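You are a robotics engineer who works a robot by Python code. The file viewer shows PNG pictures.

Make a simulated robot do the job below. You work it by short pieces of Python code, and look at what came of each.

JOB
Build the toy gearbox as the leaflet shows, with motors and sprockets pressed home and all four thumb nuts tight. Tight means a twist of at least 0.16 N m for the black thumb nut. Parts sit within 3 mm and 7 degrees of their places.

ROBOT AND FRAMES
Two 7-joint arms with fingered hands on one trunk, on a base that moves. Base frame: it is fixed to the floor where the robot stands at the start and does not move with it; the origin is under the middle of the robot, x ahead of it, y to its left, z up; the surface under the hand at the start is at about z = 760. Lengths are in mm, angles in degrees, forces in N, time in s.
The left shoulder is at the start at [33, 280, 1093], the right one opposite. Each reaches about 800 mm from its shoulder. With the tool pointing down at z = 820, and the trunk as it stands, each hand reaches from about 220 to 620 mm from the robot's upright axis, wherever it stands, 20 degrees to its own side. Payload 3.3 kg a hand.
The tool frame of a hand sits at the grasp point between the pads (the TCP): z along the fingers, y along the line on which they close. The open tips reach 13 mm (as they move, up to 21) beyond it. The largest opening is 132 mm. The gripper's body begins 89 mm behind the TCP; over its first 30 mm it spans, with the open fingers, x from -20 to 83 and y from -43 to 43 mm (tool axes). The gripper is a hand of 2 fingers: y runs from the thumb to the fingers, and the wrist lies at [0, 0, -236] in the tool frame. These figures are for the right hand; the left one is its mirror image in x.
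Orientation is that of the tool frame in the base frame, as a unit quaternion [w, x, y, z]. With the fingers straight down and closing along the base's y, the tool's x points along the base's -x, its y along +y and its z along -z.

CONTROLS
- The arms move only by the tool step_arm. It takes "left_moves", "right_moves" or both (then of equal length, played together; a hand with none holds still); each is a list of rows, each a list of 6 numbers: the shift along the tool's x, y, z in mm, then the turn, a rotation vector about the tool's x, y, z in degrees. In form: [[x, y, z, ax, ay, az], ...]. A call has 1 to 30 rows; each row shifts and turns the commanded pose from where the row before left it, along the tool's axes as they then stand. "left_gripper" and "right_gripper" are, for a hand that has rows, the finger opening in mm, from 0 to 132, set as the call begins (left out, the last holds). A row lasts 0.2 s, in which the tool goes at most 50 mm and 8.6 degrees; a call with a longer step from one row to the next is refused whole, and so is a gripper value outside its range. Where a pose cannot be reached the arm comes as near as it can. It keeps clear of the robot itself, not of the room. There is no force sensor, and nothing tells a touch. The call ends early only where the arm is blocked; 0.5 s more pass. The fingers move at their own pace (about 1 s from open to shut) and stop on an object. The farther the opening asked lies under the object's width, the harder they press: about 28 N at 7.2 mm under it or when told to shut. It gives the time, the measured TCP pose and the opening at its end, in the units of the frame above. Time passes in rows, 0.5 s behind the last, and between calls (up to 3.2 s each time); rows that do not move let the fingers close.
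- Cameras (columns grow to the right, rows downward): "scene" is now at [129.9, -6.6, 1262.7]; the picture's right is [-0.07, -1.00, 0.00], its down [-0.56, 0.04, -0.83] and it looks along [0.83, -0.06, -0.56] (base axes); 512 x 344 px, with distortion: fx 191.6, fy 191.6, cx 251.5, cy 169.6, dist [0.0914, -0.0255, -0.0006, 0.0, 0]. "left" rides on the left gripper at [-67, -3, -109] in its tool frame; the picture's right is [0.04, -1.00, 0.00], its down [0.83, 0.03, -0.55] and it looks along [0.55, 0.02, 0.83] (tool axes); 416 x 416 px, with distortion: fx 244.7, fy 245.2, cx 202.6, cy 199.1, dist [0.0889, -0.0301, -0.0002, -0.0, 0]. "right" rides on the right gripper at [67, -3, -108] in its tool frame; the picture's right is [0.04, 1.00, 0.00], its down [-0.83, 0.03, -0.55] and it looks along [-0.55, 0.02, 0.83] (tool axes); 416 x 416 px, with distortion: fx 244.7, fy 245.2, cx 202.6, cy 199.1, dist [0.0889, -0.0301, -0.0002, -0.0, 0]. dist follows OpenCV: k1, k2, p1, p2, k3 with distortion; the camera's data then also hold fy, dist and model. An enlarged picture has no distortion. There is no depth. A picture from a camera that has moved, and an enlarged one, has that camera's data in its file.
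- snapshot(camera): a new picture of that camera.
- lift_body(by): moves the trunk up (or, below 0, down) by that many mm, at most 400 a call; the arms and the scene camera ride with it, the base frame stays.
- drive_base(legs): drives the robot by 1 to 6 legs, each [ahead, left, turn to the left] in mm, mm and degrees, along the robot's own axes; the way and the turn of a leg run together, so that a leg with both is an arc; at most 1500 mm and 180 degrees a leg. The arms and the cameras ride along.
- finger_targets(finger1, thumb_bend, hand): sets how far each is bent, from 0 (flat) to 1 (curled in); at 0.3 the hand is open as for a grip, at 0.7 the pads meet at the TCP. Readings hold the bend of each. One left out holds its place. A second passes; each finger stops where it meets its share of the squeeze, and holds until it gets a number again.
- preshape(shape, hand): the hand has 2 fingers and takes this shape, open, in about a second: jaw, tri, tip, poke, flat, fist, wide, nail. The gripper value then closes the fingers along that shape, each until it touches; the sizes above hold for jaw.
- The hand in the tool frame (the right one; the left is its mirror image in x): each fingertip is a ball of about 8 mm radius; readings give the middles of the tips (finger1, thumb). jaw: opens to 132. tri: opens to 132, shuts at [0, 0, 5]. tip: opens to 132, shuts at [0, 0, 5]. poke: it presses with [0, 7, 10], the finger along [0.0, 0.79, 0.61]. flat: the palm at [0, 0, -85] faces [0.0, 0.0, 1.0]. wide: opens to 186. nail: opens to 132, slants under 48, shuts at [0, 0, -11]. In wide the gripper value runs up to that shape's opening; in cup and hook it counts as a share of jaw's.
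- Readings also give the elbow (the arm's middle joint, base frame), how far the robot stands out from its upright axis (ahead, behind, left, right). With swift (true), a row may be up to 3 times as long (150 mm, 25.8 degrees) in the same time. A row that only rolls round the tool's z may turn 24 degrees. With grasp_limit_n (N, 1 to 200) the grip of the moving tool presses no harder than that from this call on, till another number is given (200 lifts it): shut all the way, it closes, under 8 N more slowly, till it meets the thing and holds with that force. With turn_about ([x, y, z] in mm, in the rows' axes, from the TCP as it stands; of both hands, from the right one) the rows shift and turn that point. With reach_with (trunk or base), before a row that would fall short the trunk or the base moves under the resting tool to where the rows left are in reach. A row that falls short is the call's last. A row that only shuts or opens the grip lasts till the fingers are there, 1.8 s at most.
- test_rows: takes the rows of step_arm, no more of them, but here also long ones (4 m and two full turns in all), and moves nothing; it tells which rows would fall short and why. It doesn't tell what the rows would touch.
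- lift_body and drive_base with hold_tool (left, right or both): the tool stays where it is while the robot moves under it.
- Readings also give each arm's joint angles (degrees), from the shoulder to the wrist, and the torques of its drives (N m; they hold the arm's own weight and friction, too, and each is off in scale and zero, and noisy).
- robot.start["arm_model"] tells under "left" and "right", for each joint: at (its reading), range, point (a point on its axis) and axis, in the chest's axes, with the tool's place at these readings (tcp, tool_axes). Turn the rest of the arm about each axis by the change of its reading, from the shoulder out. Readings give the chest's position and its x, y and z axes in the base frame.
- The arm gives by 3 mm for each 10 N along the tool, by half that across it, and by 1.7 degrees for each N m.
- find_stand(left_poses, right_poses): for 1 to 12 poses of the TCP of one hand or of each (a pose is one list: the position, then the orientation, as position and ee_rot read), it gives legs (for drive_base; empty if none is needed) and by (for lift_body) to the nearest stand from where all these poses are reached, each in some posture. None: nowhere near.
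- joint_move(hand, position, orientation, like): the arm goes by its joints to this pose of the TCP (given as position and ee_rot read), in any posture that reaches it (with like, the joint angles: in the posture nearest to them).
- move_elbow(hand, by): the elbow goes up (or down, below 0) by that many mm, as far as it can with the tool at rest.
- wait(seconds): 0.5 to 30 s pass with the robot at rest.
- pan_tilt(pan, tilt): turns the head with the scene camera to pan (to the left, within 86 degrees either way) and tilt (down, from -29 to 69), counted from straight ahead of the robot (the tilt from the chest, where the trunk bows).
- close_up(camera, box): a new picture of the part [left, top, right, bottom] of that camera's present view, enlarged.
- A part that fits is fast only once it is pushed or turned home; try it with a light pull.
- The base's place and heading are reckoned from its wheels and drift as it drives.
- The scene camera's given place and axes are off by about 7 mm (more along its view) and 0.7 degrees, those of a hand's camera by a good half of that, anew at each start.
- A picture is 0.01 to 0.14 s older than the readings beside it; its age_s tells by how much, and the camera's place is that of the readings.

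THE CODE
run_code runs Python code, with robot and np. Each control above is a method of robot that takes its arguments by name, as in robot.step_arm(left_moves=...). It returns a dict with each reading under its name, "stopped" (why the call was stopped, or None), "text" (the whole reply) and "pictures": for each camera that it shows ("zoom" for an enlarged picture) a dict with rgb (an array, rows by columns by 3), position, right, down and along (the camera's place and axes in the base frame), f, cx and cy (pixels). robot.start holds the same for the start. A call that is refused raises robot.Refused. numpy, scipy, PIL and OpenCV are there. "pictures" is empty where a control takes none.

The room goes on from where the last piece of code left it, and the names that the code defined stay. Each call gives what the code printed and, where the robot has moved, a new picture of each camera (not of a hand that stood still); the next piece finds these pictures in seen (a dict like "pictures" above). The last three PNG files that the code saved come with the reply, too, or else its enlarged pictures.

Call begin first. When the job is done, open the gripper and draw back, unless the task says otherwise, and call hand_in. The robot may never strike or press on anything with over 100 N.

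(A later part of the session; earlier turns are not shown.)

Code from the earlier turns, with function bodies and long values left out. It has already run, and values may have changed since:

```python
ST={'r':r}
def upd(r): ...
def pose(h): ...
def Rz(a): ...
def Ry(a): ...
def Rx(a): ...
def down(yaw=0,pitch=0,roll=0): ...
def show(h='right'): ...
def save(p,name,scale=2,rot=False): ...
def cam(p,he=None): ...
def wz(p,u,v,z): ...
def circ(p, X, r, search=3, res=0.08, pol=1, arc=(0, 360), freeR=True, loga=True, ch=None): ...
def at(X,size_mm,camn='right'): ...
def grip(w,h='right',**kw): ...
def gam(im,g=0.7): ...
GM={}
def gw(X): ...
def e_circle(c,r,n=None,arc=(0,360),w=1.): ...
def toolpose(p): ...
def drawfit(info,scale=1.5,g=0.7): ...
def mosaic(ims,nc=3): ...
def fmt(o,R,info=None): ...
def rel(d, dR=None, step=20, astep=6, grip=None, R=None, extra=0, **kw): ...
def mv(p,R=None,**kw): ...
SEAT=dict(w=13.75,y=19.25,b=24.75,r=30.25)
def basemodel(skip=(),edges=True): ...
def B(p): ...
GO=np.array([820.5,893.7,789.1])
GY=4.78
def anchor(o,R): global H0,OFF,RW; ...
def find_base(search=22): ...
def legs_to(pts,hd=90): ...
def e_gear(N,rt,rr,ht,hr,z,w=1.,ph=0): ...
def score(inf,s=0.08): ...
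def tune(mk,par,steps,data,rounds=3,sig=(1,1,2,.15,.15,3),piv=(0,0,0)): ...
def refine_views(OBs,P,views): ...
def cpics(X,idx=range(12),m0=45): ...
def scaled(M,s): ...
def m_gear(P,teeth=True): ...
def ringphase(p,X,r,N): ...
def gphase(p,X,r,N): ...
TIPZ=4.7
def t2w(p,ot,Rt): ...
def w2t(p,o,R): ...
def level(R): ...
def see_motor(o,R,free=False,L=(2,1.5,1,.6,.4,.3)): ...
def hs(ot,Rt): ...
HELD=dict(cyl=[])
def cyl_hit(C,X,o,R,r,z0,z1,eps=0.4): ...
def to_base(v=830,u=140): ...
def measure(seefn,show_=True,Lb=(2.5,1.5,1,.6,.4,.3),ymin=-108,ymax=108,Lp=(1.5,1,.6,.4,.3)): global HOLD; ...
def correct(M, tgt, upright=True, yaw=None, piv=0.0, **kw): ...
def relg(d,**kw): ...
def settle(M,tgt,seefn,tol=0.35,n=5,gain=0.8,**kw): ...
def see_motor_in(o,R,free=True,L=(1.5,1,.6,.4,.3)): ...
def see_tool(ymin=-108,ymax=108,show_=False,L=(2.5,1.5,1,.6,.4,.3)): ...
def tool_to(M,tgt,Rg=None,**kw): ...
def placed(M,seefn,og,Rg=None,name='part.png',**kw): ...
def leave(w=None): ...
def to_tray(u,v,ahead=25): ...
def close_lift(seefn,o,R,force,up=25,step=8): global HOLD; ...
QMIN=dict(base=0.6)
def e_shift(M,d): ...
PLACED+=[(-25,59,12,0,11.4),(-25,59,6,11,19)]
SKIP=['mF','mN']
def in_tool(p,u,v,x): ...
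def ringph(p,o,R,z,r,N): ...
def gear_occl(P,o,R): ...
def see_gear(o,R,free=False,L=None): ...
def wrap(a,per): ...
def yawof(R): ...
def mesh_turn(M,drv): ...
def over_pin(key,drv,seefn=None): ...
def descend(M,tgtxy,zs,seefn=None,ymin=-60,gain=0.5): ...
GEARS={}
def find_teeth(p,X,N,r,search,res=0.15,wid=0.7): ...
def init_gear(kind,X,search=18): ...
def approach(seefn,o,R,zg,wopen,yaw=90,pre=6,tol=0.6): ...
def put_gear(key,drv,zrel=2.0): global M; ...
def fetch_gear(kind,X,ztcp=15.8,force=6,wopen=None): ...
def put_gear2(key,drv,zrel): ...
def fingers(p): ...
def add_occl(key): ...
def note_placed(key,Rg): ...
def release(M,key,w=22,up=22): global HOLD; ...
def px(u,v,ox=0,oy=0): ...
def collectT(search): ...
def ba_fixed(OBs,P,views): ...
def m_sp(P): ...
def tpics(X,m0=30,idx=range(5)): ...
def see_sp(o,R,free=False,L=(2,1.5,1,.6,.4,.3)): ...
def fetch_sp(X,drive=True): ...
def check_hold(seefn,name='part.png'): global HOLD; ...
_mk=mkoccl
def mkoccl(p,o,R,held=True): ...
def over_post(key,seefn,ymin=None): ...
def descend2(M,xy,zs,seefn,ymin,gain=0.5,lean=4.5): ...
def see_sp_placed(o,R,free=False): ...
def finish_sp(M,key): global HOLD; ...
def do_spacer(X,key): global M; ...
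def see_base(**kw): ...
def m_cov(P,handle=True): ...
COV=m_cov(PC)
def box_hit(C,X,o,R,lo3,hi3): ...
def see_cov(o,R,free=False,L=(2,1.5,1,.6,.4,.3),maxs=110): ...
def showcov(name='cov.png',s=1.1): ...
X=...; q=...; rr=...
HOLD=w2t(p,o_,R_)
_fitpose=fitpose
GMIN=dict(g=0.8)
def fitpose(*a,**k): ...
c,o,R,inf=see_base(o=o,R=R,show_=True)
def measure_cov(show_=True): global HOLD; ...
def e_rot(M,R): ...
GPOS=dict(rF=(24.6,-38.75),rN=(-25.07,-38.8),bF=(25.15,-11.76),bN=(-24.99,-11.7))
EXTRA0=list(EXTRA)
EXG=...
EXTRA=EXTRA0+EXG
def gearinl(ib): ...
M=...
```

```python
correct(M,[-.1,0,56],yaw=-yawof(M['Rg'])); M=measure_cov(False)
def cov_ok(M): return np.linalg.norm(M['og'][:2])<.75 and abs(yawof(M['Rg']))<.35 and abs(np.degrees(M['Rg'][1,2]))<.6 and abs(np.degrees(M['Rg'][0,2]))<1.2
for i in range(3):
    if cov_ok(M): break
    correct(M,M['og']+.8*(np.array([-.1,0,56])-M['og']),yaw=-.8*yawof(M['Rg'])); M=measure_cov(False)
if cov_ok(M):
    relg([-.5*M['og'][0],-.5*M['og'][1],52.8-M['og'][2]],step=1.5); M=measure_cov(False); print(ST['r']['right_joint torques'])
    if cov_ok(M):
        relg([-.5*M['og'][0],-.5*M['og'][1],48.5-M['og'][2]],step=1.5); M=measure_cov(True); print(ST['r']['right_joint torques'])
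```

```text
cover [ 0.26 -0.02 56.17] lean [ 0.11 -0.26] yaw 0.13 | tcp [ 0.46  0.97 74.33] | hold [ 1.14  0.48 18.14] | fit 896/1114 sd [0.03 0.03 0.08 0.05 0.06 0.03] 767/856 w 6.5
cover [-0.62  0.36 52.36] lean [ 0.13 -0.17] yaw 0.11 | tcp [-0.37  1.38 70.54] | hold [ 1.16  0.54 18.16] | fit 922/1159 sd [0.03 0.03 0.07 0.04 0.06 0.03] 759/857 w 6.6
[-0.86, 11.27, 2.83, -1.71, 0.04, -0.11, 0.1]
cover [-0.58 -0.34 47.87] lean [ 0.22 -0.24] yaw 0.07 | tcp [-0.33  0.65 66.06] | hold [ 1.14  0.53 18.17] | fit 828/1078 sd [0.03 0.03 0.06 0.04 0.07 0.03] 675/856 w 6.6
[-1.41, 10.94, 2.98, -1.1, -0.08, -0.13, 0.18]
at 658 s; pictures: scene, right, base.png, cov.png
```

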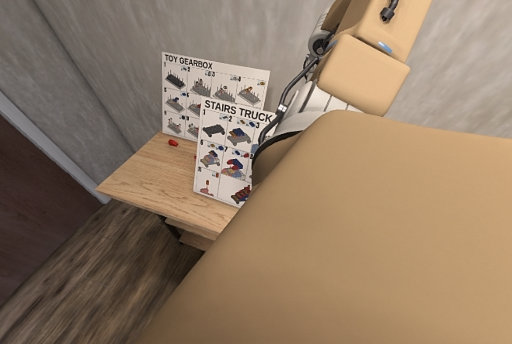

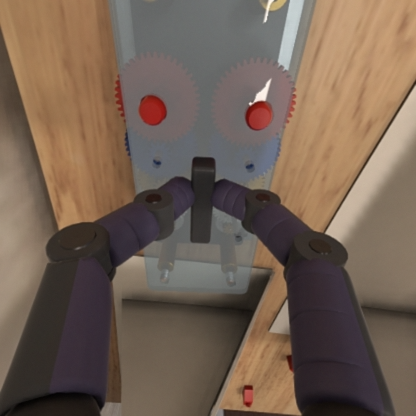

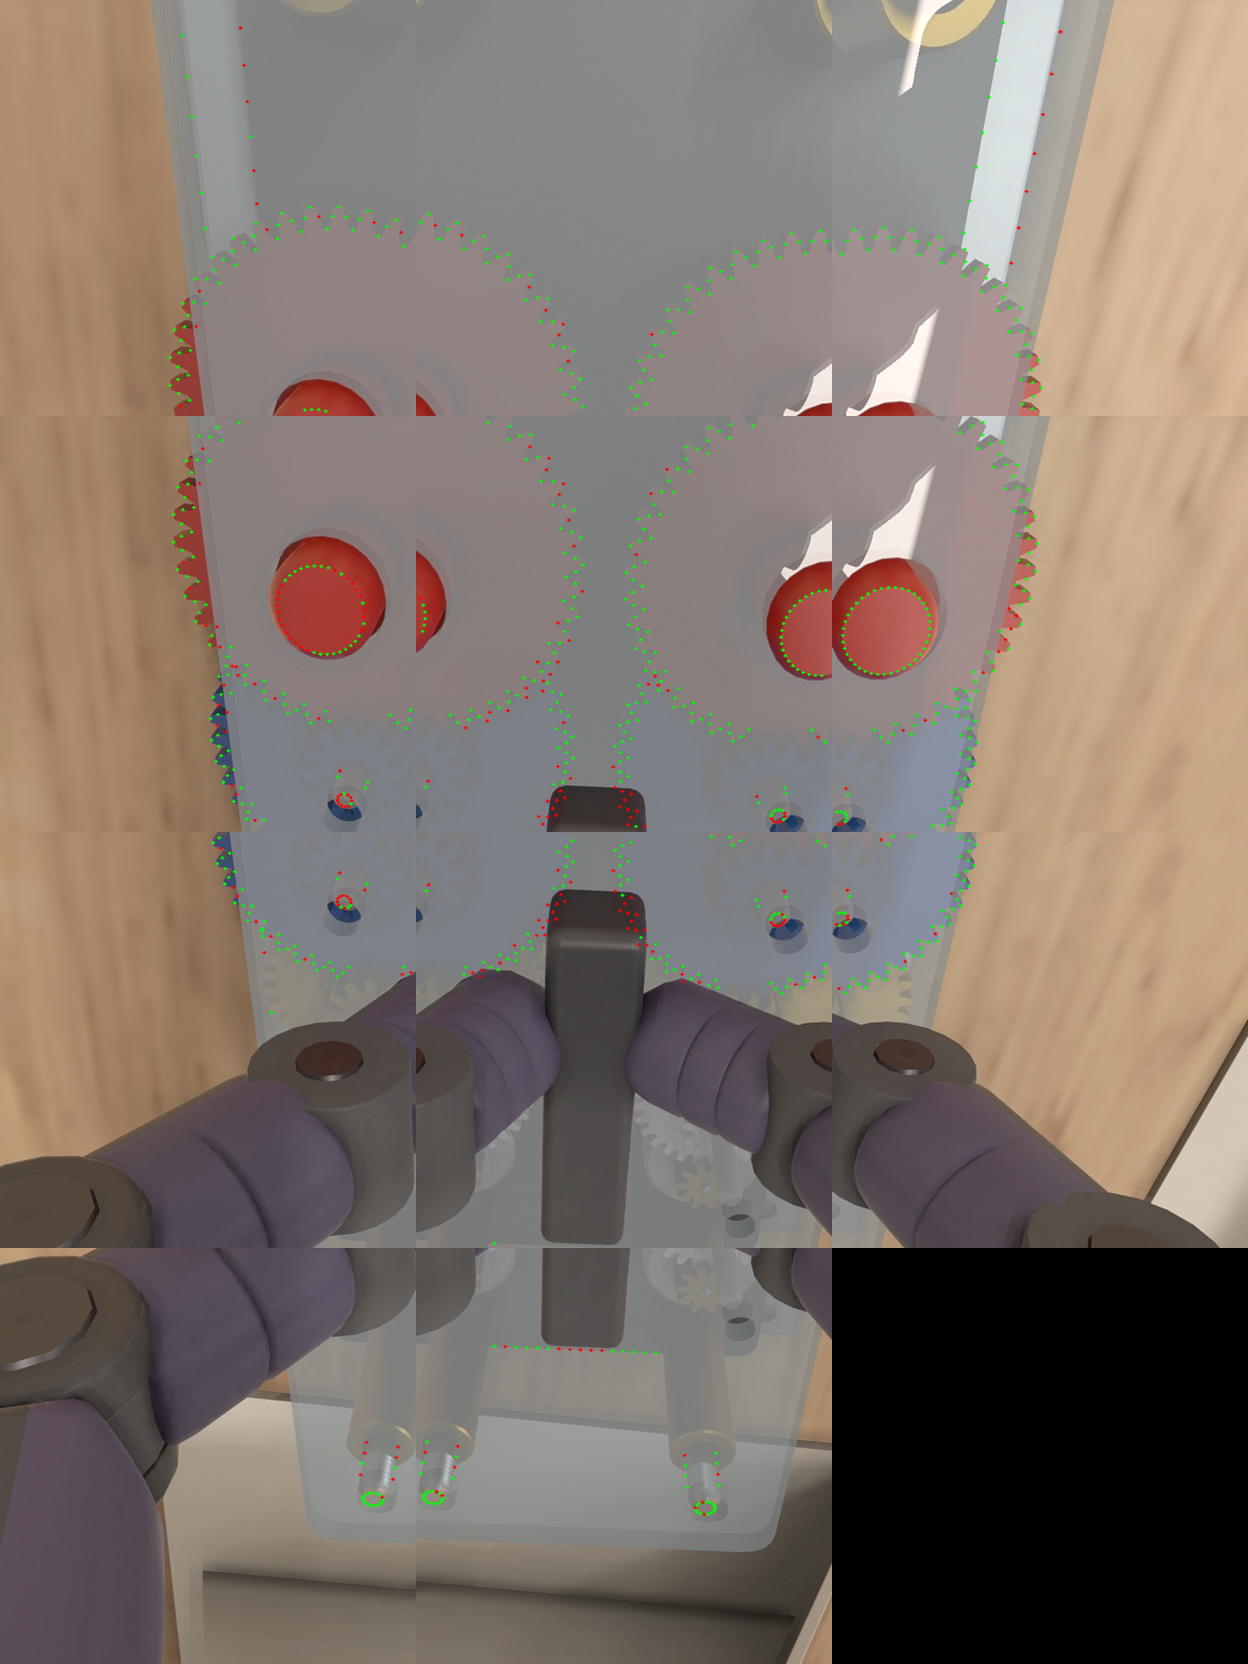

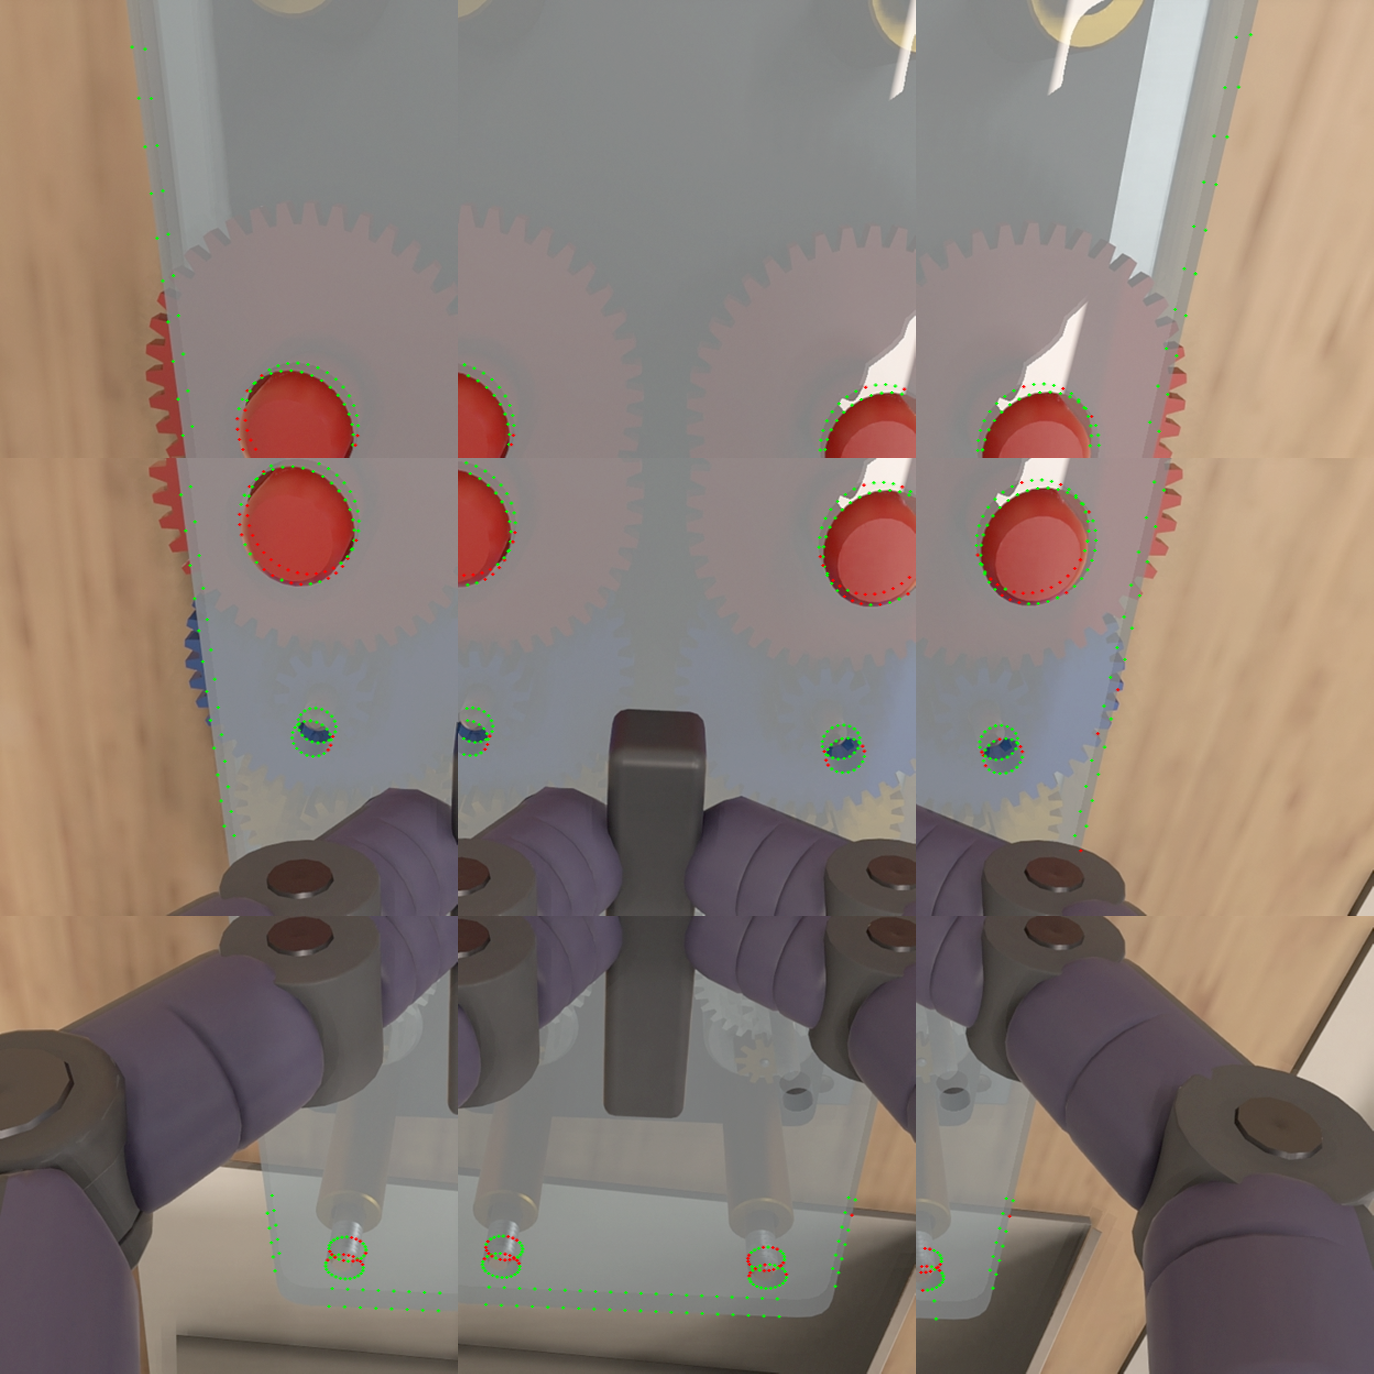

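```python
SHOWB=False
for z in (43.5,39.3):
    relg([-.6*M['og'][0],-.6*M['og'][1],z-M['og'][2]],step=1.5); M=measure_cov(False); print(ST['r']['right_joint torques'])
    if M['og'][2]-z>1.5 or np.degrees(np.linalg.norm(M['Rg'][:2,2]))>1.5: print('HALT');break
showcov()
```

```text
cover [-0.12  0.8  43.69] lean [0.28 0.18] yaw 0.03 | tcp [ 0.16  1.92 61.88] | hold [ 1.26  0.55 18.17] | fit 888/1131 sd [0.02 0.03 0.06 0.04 0.06 0.03] 590/852 w 6.6
[-1.15, 11.22, 2.98, -1.16, 0.03, -0.28, 0.14]
cover [ 0.06  0.39 39.82] lean [ 0.2  -0.12] yaw 0.16 | tcp [ 0.3   1.41 58.02] | hold [ 1.16  0.54 18.19] | fit 884/1115 sd [0.03 0.03 0.06 0.03 0.06 0.03] 596/851 w 6.6
[-1.41, 10.94, 2.89, -1.36, -0.05, -0.23, 0.06]
at 660 s; pictures: scene, right, cov.png
```

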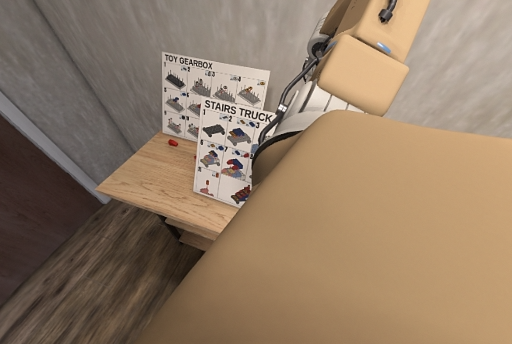

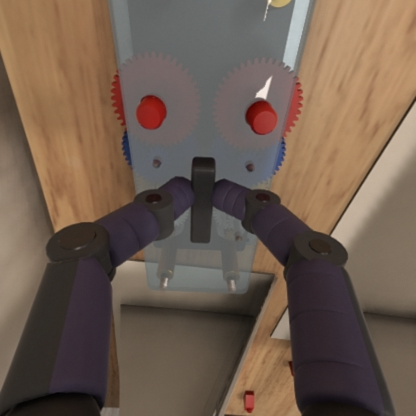

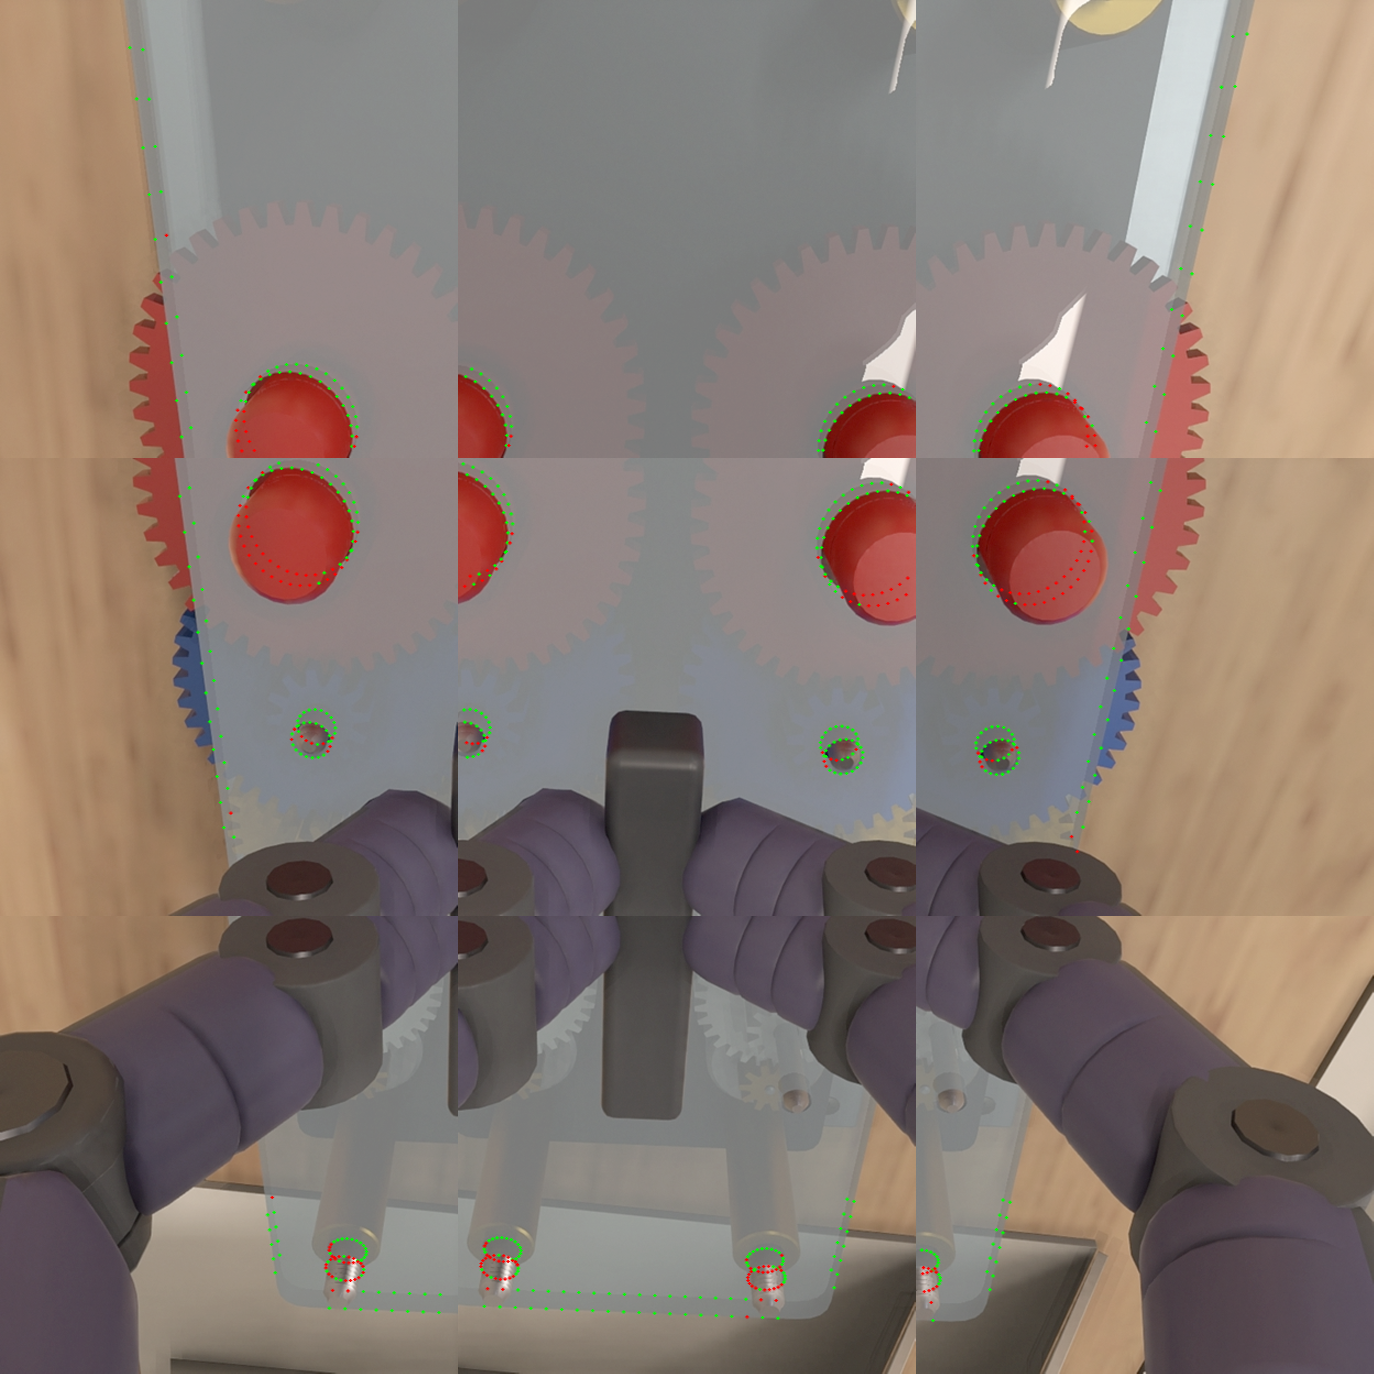

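```python
import time, inspect
print(pose('right'))
print(ST['r'].keys())
```

```text
(array([821.86, 894.1 , 846.73]), array([[ 0.09, -1.  ,  0.01],
       [-1.  , -0.09,  0.01],
       [-0.01, -0.01, -1.  ]]))
dict_keys(['stopped', 'text', 'clock', 'left_position', 'left_ee_rot', 'left_grip_width', 'left_shape', 'left_bend', 'left_fingertips', 'left_joint angles', 'left_joint torques', 'left_elbow', 'right_position', 'right_ee_rot', 'right_grip_width', 'right_shape', 'right_bend', 'right_fingertips', 'right_joint angles', 'right_joint torques', 'right_elbow', "right joints allow a turn about the tool's z of", 'trunk travel left (down, up)', 'robot x, y, heading', 'stands out', 'chest position', 'chest axes', 'head pan, tilt', 'pictures'])
at 660 s; pictures: none, as the robot has not moved
```

```python
relg([0,0,-0.8],step=2)
r=grip(24); print(r['right_grip_width'], r['right_fingertips'])
HOLD=None
rel([0,0,30],step=8)
print(pose('right')[0])
```

```text
24.6 [[0.7, 20.6, 5.4], [0.2, -20.6, 4.1]]
[819.95 894.45 877.13]
at 663 s; pictures: scene, right
```

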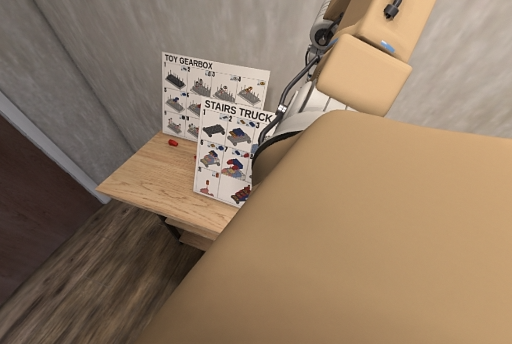

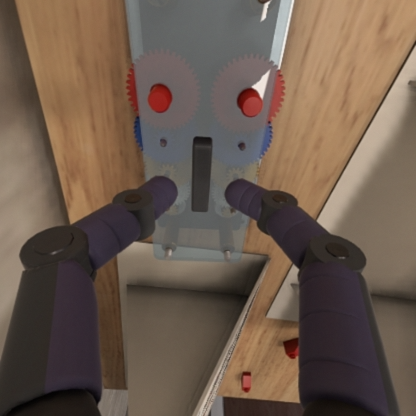

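```python
mv(gw([0,-25,95]),down(90+GY))
c,ob,Rb,ib=see_base(maxs=100)
p,o,R,ip=see_cov(ob+Rb@[0,0.2,39.4],Rb,True,L=(1,.7,.5,.4,.3))
og=(o-ob)@Rb; Rg=Rb.T@R
print(og,np.degrees(Rg[:2,2]),yawof(Rg),ip['inl'],ip['n'],ib['inl'],ib['n'],ob-GO)
showcov()
ims=[at(ob+Rb@np.array(GM[k]),30)['rgb'] for k in ['pF0','pN0','pF1','pN1']]
save(mosaic([gam(i,.8) for i in ims],2),'posts.png',1)
print(GM)
```

```text
[ 0.32 -0.1  39.29] [0.05 0.04] 0.11550962732639387 471 736 1110 1612 [-0.26  0.72  0.57]
{'pF0': array([ 25. , -84. ,  51.6]), 'pF1': array([25. , 84. , 51.6]), 'rF': array([ 25. , -39. ,  44.2]), 'bF': array([ 25. , -12. ,  46.2]), 'yF': array([25. , 15. , 46.2]), 'wF': array([25. , 39. , 46.2]), 'mF': array([25., 59.,  0.]), 'sF0': array([  47.5 , -100.  ,  -19.65]), 'sF1': array([ 47.5 , 100.  , -19.65]), 'pN0': array([-25. , -84. ,  51.6]), 'pN1': array([-25. ,  84. ,  51.6]), 'rN': array([-25. , -39. ,  44.2]), 'bN': array([-25. , -12. ,  46.2]), 'yN': array([-25. ,  15. ,  46.2]), 'wN': array([-25. ,  39. ,  46.2]), 'mN': array([-25.,  59.,   0.]), 'sN0': array([ -47.5 , -100.  ,  -19.65]), 'sN1': array([-47.5 , 100.  , -19.65])}
at 664 s; pictures: scene, right, cov.png, posts.png
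```

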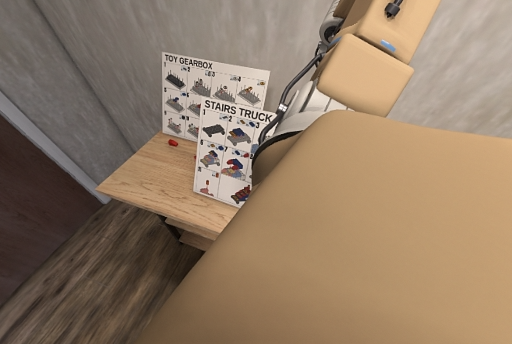

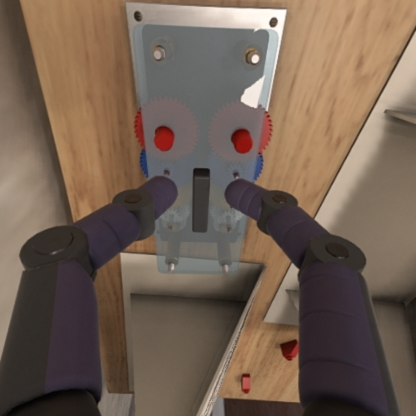

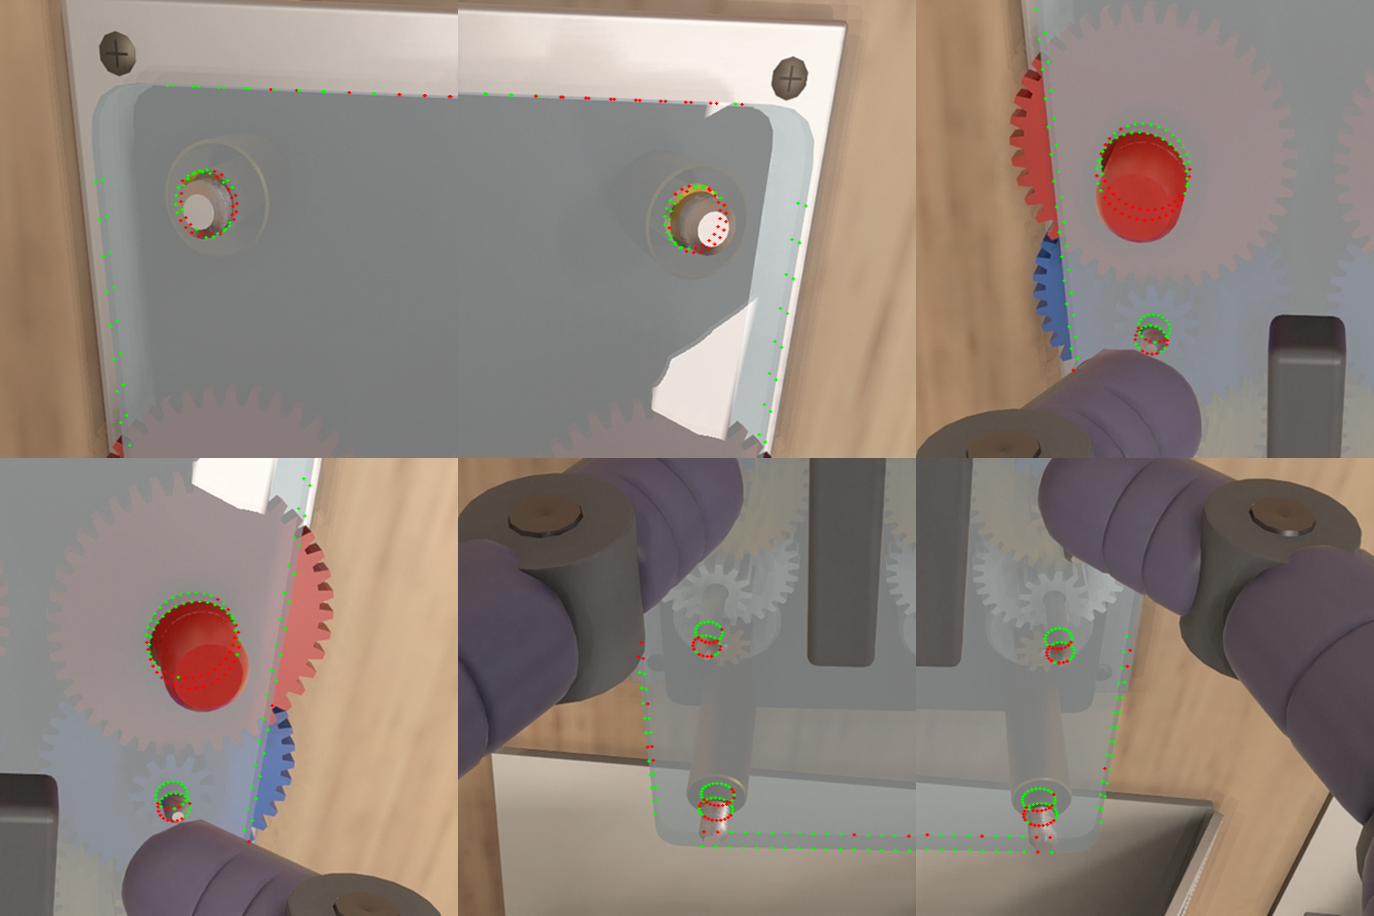

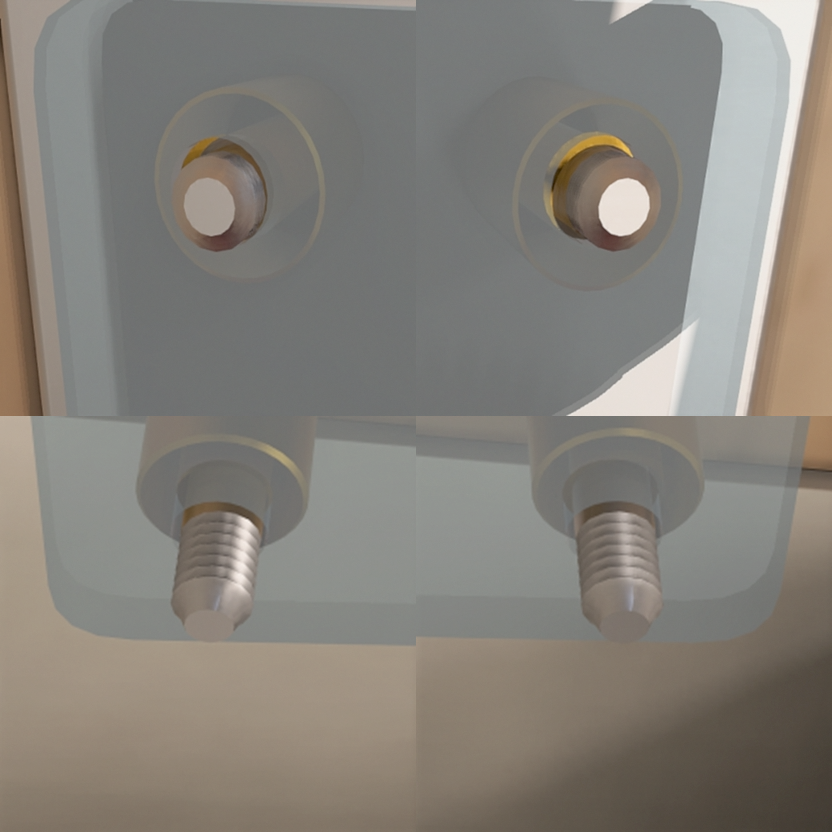

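```python
print([ (m[0],len(m[1])) for m in COV])
COG=og.copy()
print(PLACED)
tq=[]
for i in range(6):
    r=upd(robot.wait(seconds=0.5)); tq.append(r['right_joint torques'])
print(np.array(tq))
```

```text
[('pts', 24), ('pts', 24), ('pts', 36), ('pts', 20), ('pts', 20), ('pts', 20), ('pts', 24), ('pts', 24), ('pts', 36), ('pts', 20), ('pts', 20), ('pts', 20), ('pts', 44), ('pts', 44), ('pts', 20), ('pts', 20), ('pts', 24), ('pts', 24), ('pts', 36), ('pts', 20), ('pts', 20), ('pts', 20), ('pts', 24), ('pts', 24), ('pts', 36), ('pts', 20), ('pts', 20), ('pts', 20), ('pts', 44), ('pts', 44), ('pts', 20), ('pts', 20)]
[(25, 59, 12, 0, 11.4), (25, 59, 6, 11, 19), (-25, 59, 12, 0, 11.4), (-25, 59, 6, 11, 19), (np.float64(25.0), np.float64(39.0), 16.2, 13.75, 17.75), (np.float64(25.0), np.float64(39.0), 7, 17.75, 26.65), (np.float64(-25.0), np.float64(39.0), 16.2, 13.75, 17.75), (np.float64(-25.0), np.float64(39.0), 7, 17.75, 26.65), (np.float64(25.0), np.float64(15.0), 19.2, 19.25, 23.25), (np.float64(25.0), np.float64(15.0), 7, 23.25, 32.15), (np.float64(-25.0), np.float64(15.0), 19.2, 19.25, 23.25), (np.float64(-25.0), np.float64(15.0), 7, 23.25, 32.15), (np.float64(25.0), np.float64(-12.0), 22.2, 24.75, 28.75), (np.float64(25.0), np.float64(-12.0), 7, 28.75, 37.65), (np.float64(-25.0), np.float64(-12.0), 22.2, 24.75, 28.75), (np.float64(-25.0), np.float64(-12.0), 7, 28.75, 37.65), (np.float64(25.0), np.float64(-39.0), 22.2, 30.25, 34.25), (np.float64(25.0), np.float64(-39.0), 6, 34.25, 54.55), (np.float64(-25.0), np.float64(-39.0), 22.2, 30.25, 34.25), (np.float64(-25.0), np.float64(-39.0), 6, 34.25, 54.55), (0, 0, 0.1, 0, 0.1), (np.float64(25.0), np.float64(84.0), 6.5, 0, 39.4), (np.float64(-25.0), np.float64(84.0), 6.5, 0, 39.4), (np.float64(25.0), np.float64(-84.0), 6.5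, 0, 39.4), (np.float64(-25.0), np.float64(-84.0), 6.5, 0, 39.4)]
[[-2.32 10.84  2.3  -0.96 -0.06 -0.15  0.12]
 [-1.14 10.23  2.74 -1.07 -0.04 -0.18  0.16]
 [-1.6  10.22  2.27 -1.41  0.   -0.2   0.13]
 [-2.05 10.57  2.84 -0.96  0.01 -0.14  0.17]
 [-1.53 10.55  2.58 -1.61 -0.02 -0.16  0.16]
 [-1.71 10.93  2.35 -1.18 -0.01 -0.21  0.13]]
at 667 s; pictures: scene
```

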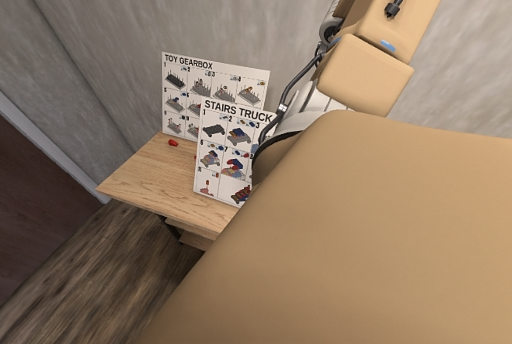

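```python
COVE=e_shift([m for i,m in enumerate(COV) if i%16>=12],COG)
print([(m[1].min(0),m[1].max(0)) for m in COVE])
EXTRA=EXTRA0+EXG+COVE
PLACED+= [(0,y,6.3,43.4,57.4) for y in (-12,-6,0,6,12,18,22,26)]
c,ob,Rb,ib=see_base(maxs=100); print(ib['inl'],ib['n'],ob-GO)
leave(36)
c=to_tray(674,461)
save(gam(c['rgb']),'c.png',2)
```

```text
[(array([ 38.32, -86.1 ,  43.29]), array([38.32, 85.9 , 43.29])), (array([-37.68, -86.1 ,  43.29]), array([-37.68,  85.9 ,  43.29])), (array([-28.18,  95.9 ,  43.29]), array([28.82, 95.9 , 43.29])), (array([-28.18, -96.1 ,  43.29]), array([ 28.82, -96.1 ,  43.29])), (array([ 38.32, -86.1 ,  39.29]), array([38.32, 85.9 , 39.29])), (array([-37.68, -86.1 ,  39.29]), array([-37.68,  85.9 ,  39.29])), (array([-28.18,  95.9 ,  39.29]), array([28.82, 95.9 , 39.29])), (array([-28.18, -96.1 ,  39.29]), array([ 28.82, -96.1 ,  39.29]))]
1288 1926 [-0.35  0.81  0.5 ]
rob (array([  0.23, 436.91]), np.float64(90.04304061880458))
right p [676.24 448.1  898.93] yaw,pitch,roll [90.01  0.15  0.06] w 34.5 j [24.1, 136.3, -87.6, 101.2, -28.1, 32.5, -14.2] elb [ 499.  393. 1332.] t 672.2
at 672 s; pictures: scene, right, left, c.png
```

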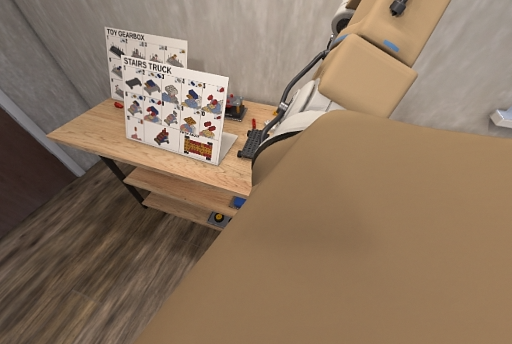

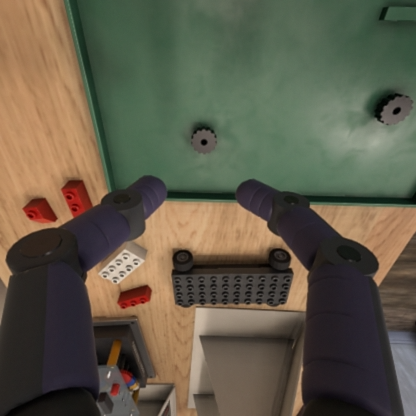

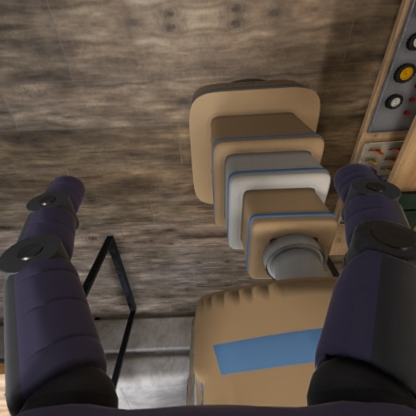

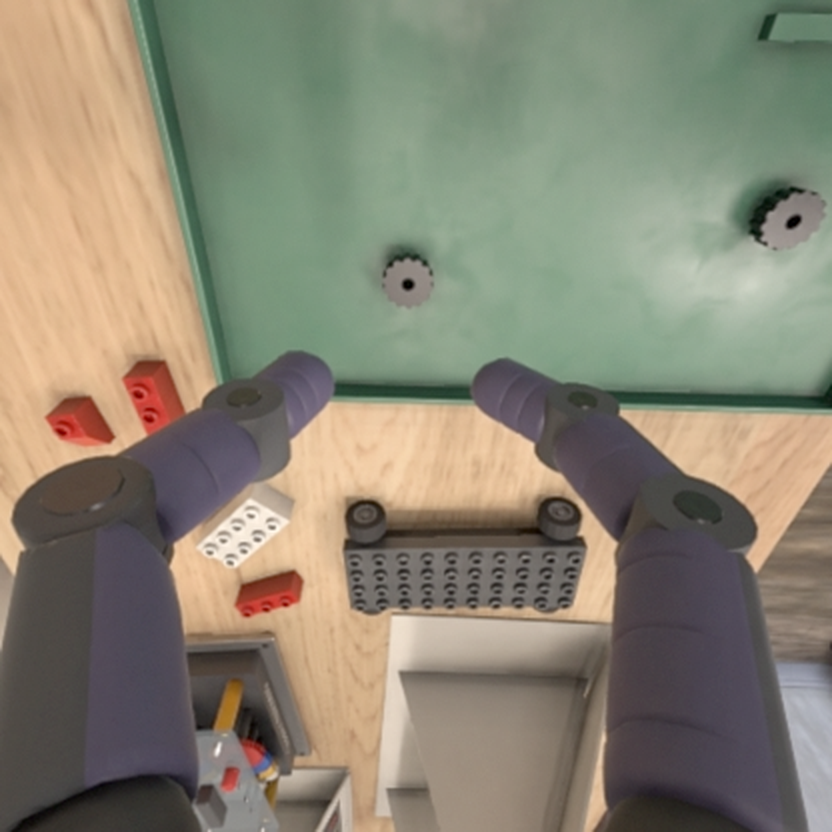

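```python
X=wz(c,[204,142],777.3) ; print(X)
p=at(X,45); X,rr,q=circ(p,X,3.3,5,pol=1); print(X,rr,q)
NV=[p]
mv(X+[0,0,50],down(90)); p=at(X-[0,0,5],42); NV.append(p); X1,rr,q=circ(p,X,3.3,5,pol=1); print(X1,rr,q)
mv(X1+[0,-35,30],down(90)); p=at(X1-[0,0,6],42); NV.append(p); X2,rr,q=circ(p,X1,3.3,5,pol=1); print(X2,rr,q)
mv(X1+[0,0,25],down(90),grip=44); p=at(X1-[0,0,6],42); NV.append(p); X3,rr,q=circ(p,X1,3.3,5,pol=1); print(X3,rr,q)
save(mosaic([gam(p['rgb'],.55) for p in NV],2),'nv.png',1.4)
```

```text
Traceback (most recent call last):
  File "code112", line 1, in <module>
    X=wz(c,[204,142],777.3) ; print(X)
TypeError: wz() missing 1 required positional argument: 'z'
at 672 s; pictures: none, as the robot has not moved
```

```python
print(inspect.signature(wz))
X=wz(c,204,142,777.3) ; print(X)
p=at(X,45); X,rr,q=circ(p,X,3.3,5,pol=1); print(X,rr,q); assert q>.5
NV=[p]
mv(X+[0,0,50],down(90)); p=at(X-[0,0,5],42); NV.append(p); X1,rr,q=circ(p,X,3.3,5,pol=1); print(X1,rr,q)
mv(X1+[0,-35,30],down(90)); p=at(X1-[0,0,6],42); NV.append(p); X2,rr,q=circ(p,X1,3.3,5,pol=1); print(X2,rr,q)
mv(X1+[0,0,25],down(90),grip=44); p=at(X1-[0,0,6],42); NV.append(p); X3,rr,q=circ(p,X1,3.3,5,pol=1); print(X3,rr,q)
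save(mosaic([gam(p['rgb'],.55) for p in NV],2),'nv.png',1.4)
```

```text
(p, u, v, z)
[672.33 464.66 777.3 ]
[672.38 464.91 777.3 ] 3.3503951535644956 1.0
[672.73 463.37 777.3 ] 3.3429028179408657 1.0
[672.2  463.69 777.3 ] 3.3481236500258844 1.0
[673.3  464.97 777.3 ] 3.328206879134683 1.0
at 675 s; pictures: scene, right, nv.png
```

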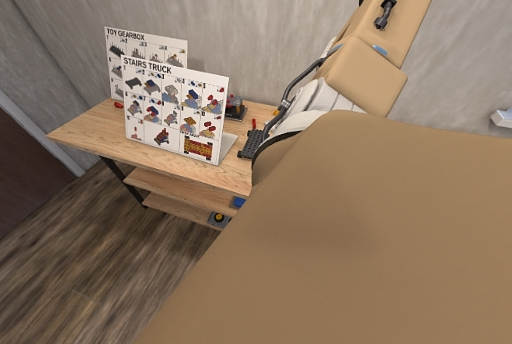

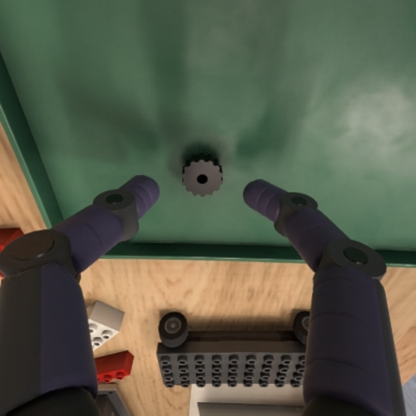

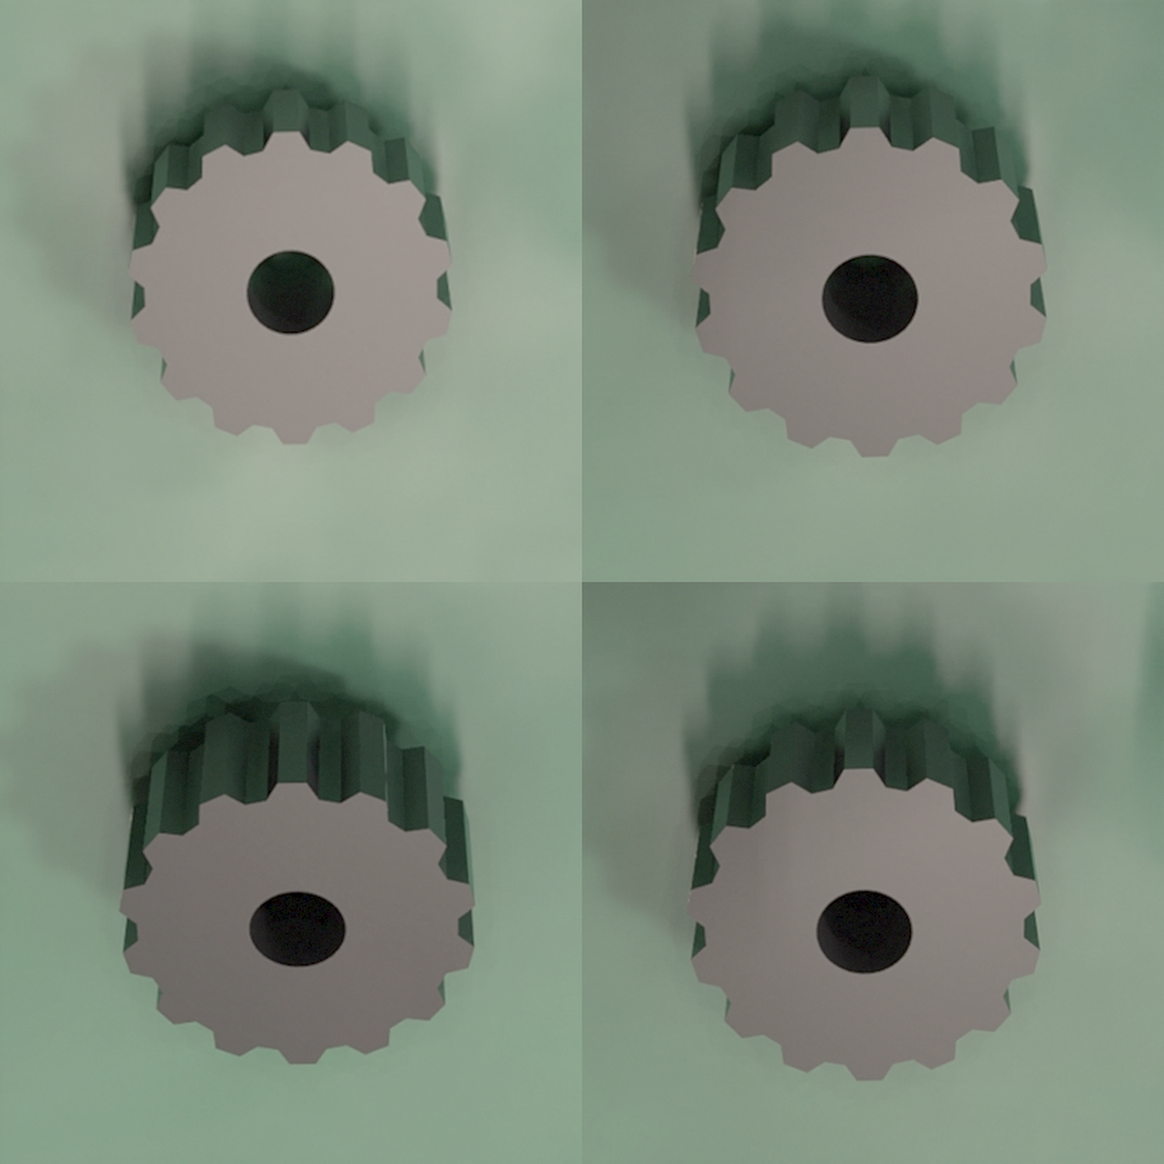

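```python
def m_nut(P,side=True):
    M=[e_gear(14,P['rt'],P['rr'],P['ht'],P['hr'],14.),e_circle([0,0,14],P['rb'],36)]
    if side:
        pts=[];tt=[]
        for i in range(14):
            for s in (1,-1):
                for z in (6,9,12): pts.append(Rz(360*i/14)@[P['rt'],s*P['ht'],z]); tt.append([0,0,1.])
        M.append(('pts',np.array(pts),np.array(tt),.7))
        M.append(e_gear(14,P['rt'],P['rr'],P['ht'],P['hr'],P['zb'],w=.7))
    return M
def nut_occl(o,R,P=None):
    P=P or NUT
    def f(C,X):
        c=(C-o)@R; x=(X-o)@R; d=c-x; rad=x[:,:2]/(np.linalg.norm(x[:,:2],axis=1)[:,None]+1e-9)
        dn=d[:,:2]/np.linalg.norm(d[:,:2],axis=1)[:,None]
        return (x[:,2]<13.6)&((rad*dn).sum(1)<0.35)
    return f
NUT=dict(rt=12.45,rr=11.4,ht=1.05,hr=1.8,rb=3.34,zb=3.)
data=[]
for p,Xc in zip(NV,[X,X1,X2,X3]):
    o=Xc-[0,0,14]; a=ringph(p,o,np.eye(3),14,12.0,14); 
    o1,R1,inf=fitpose([p],m_nut(NUT,False),o,Rz(a),sig=(1,1,.01,.05,.05,5),piv=(0,0,14),L=(.8,.6,.4,.3),gmin=.8)
    print(a,o1,yawof(R1),inf['inl'],inf['n']); data.append([[p],o1,R1])
NUT=tune(lambda P:m_nut(P,False),NUT,dict(rt=.05,rr=.05,ht=.05,hr=.05,rb=.02),data,sig=(1,1,.05,.1,.1,3),piv=(0,0,14))
for zb in np.arange(0,5.1,.5):
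    P=dict(NUT,zb=zb); s=[]
    for d in data:
        o1,R1,inf=fitpose(d[0],m_nut(P),d[1],d[2],sig=(1,1,.05,.05,.05,3),piv=(0,0,14),L=(.3,),occl=nut_occl(d[1],d[2],P),gmin=.5); s.append(round(inf['mask'][inf['ids']==3].mean(),2))
    print(zb,s)
```

```text
-8.952425851505847 [672.38 464.92 763.3 ] -8.946127967455913 106 120
-9.005782247211188 [672.73 463.36 763.3 ] -9.51146020699734 92 120
-8.833818333636307 [672.21 463.69 763.3 ] -9.152239973945587 110 120
-8.87104744260221 [673.3  464.96 763.3 ] -8.377725281174632 83 120
{'rt': 12.525, 'rr': 11.225, 'ht': 0.925, 'hr': 1.75, 'rb': 3.35, 'zb': 3.0} 0.908
0.0 [np.float64(0.21), np.float64(0.17), np.float64(0.37), np.float64(0.38)]
0.5 [np.float64(0.17), np.float64(0.24), np.float64(0.73), np.float64(0.31)]
1.0 [np.float64(0.28), np.float64(0.21), np.float64(0.27), np.float64(0.24)]
1.5 [np.float64(0.38), np.float64(0.34), np.float64(0.27), np.float64(0.28)]
2.0 [np.float64(0.45), np.float64(0.55), np.float64(0.17), np.float64(0.55)]
2.5 [np.float64(0.41), np.float64(0.52), np.float64(0.17), np.float64(0.52)]
3.0 [np.float64(0.24), np.float64(0.24), np.float64(0.2), np.float64(0.45)]
3.5 [np.float64(0.69), np.float64(0.34), np.float64(0.27), np.float64(0.24)]
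4.0 [np.float64(0.79), np.float64(0.79), np.float64(0.73), np.float64(0.69)]
4.5 [np.float64(0.55), np.float64(0.62), np.float64(0.23), np.float64(0.69)]
5.0 [np.float64(0.21), np.float64(0.21), np.float64(0.27), np.float64(0.24)]
at 675 s; pictures: none, as the robot has not moved
```

```python
NUT['zb']=4.0; NUTM=m_nut(NUT)
def see_nut(o,R,free=False,L=None,search=3):
    p=at(o+R@[0,0,9],40); piv=np.array([0,0,14.]); t=4 if free else .12
    top=o+R@piv; Xo,rr,q=circ(p,top,3.35,search,pol=1,res=0.07)
    cands=([o+Xo-top] if q>0.5 else [])+[o]
    best=None; C,_=cam(p); vd=(top-C)/np.linalg.norm(top-C)
    tilts=[(0,0)]+([(2.5,0),(-2.5,0),(0,2.5),(0,-2.5),(5,0),(-5,0),(0,5),(0,-5),(4,4),(4,-4),(-4,4),(-4,-4),(9,0),(-9,0),(0,9),(0,-9)] if free else [])
    for oc in cands:
      for tx,ty in tilts:
        for dd in ((0,) if (tx,ty)!=(0,0) else (0,2,-2,4,-4)):
            Rs=Rx(tx)@Ry(ty)@R; os_=oc+R@piv-Rs@piv+dd*vd
            Rs=Rs@Rz(ringph(p,os_,Rs,14,11.9,14))
            o1,R1,inf=fitpose([p],NUTM,os_,Rs,sig=(1.5,1.5,2.5,t,t,3),piv=piv,L=(.7,.6,.45,.35,.3),occl=nut_occl(os_,Rs),gmin=.5); sc=score(inf)/inf['n']
            if best is None or sc>best[0]: best=(sc,o1,R1,inf)
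            if best[0]>0.58: break
        if best[0]>0.58: break
      if best[0]>0.58: break
    sc,o1,R1,inf=best
    o1,R1,inf=fitpose([p],NUTM,o1,R1,sig=(1.5,1.5,2.5,t,t,3),piv=piv,L=(.35,.3),occl=nut_occl(o1,R1),gmin=.5); inf['sc']=sc
    return p,o1,R1,inf
p,o,R,inf=see_nut(X3-[0,0,14],np.eye(3)); print(fmt(o,R,inf),inf['sc'])
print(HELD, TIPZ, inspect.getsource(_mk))
o,R=approach(see_nut,o,R,11.7,38,yaw=90,pre=8,tol=0.4)
print(o,pose('right')[0])
q=close_lift(see_nut,o,R,14,up=25); print(q)
```

```text
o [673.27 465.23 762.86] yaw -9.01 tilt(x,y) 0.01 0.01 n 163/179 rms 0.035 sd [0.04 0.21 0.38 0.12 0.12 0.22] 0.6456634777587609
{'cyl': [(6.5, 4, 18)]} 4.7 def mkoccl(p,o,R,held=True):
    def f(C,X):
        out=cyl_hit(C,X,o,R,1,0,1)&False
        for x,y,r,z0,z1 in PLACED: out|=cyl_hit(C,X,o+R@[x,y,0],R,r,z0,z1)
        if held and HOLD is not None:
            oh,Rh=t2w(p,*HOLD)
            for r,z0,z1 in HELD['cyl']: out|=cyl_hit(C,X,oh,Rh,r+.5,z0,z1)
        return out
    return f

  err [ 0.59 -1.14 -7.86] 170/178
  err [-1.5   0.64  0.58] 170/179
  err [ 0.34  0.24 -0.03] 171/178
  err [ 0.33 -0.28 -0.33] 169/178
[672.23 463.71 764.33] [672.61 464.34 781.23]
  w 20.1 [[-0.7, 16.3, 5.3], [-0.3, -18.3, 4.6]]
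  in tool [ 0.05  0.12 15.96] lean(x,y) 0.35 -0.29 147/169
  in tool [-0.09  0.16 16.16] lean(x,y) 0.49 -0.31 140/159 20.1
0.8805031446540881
at 681 s; pictures: scene, right, pick.png
```

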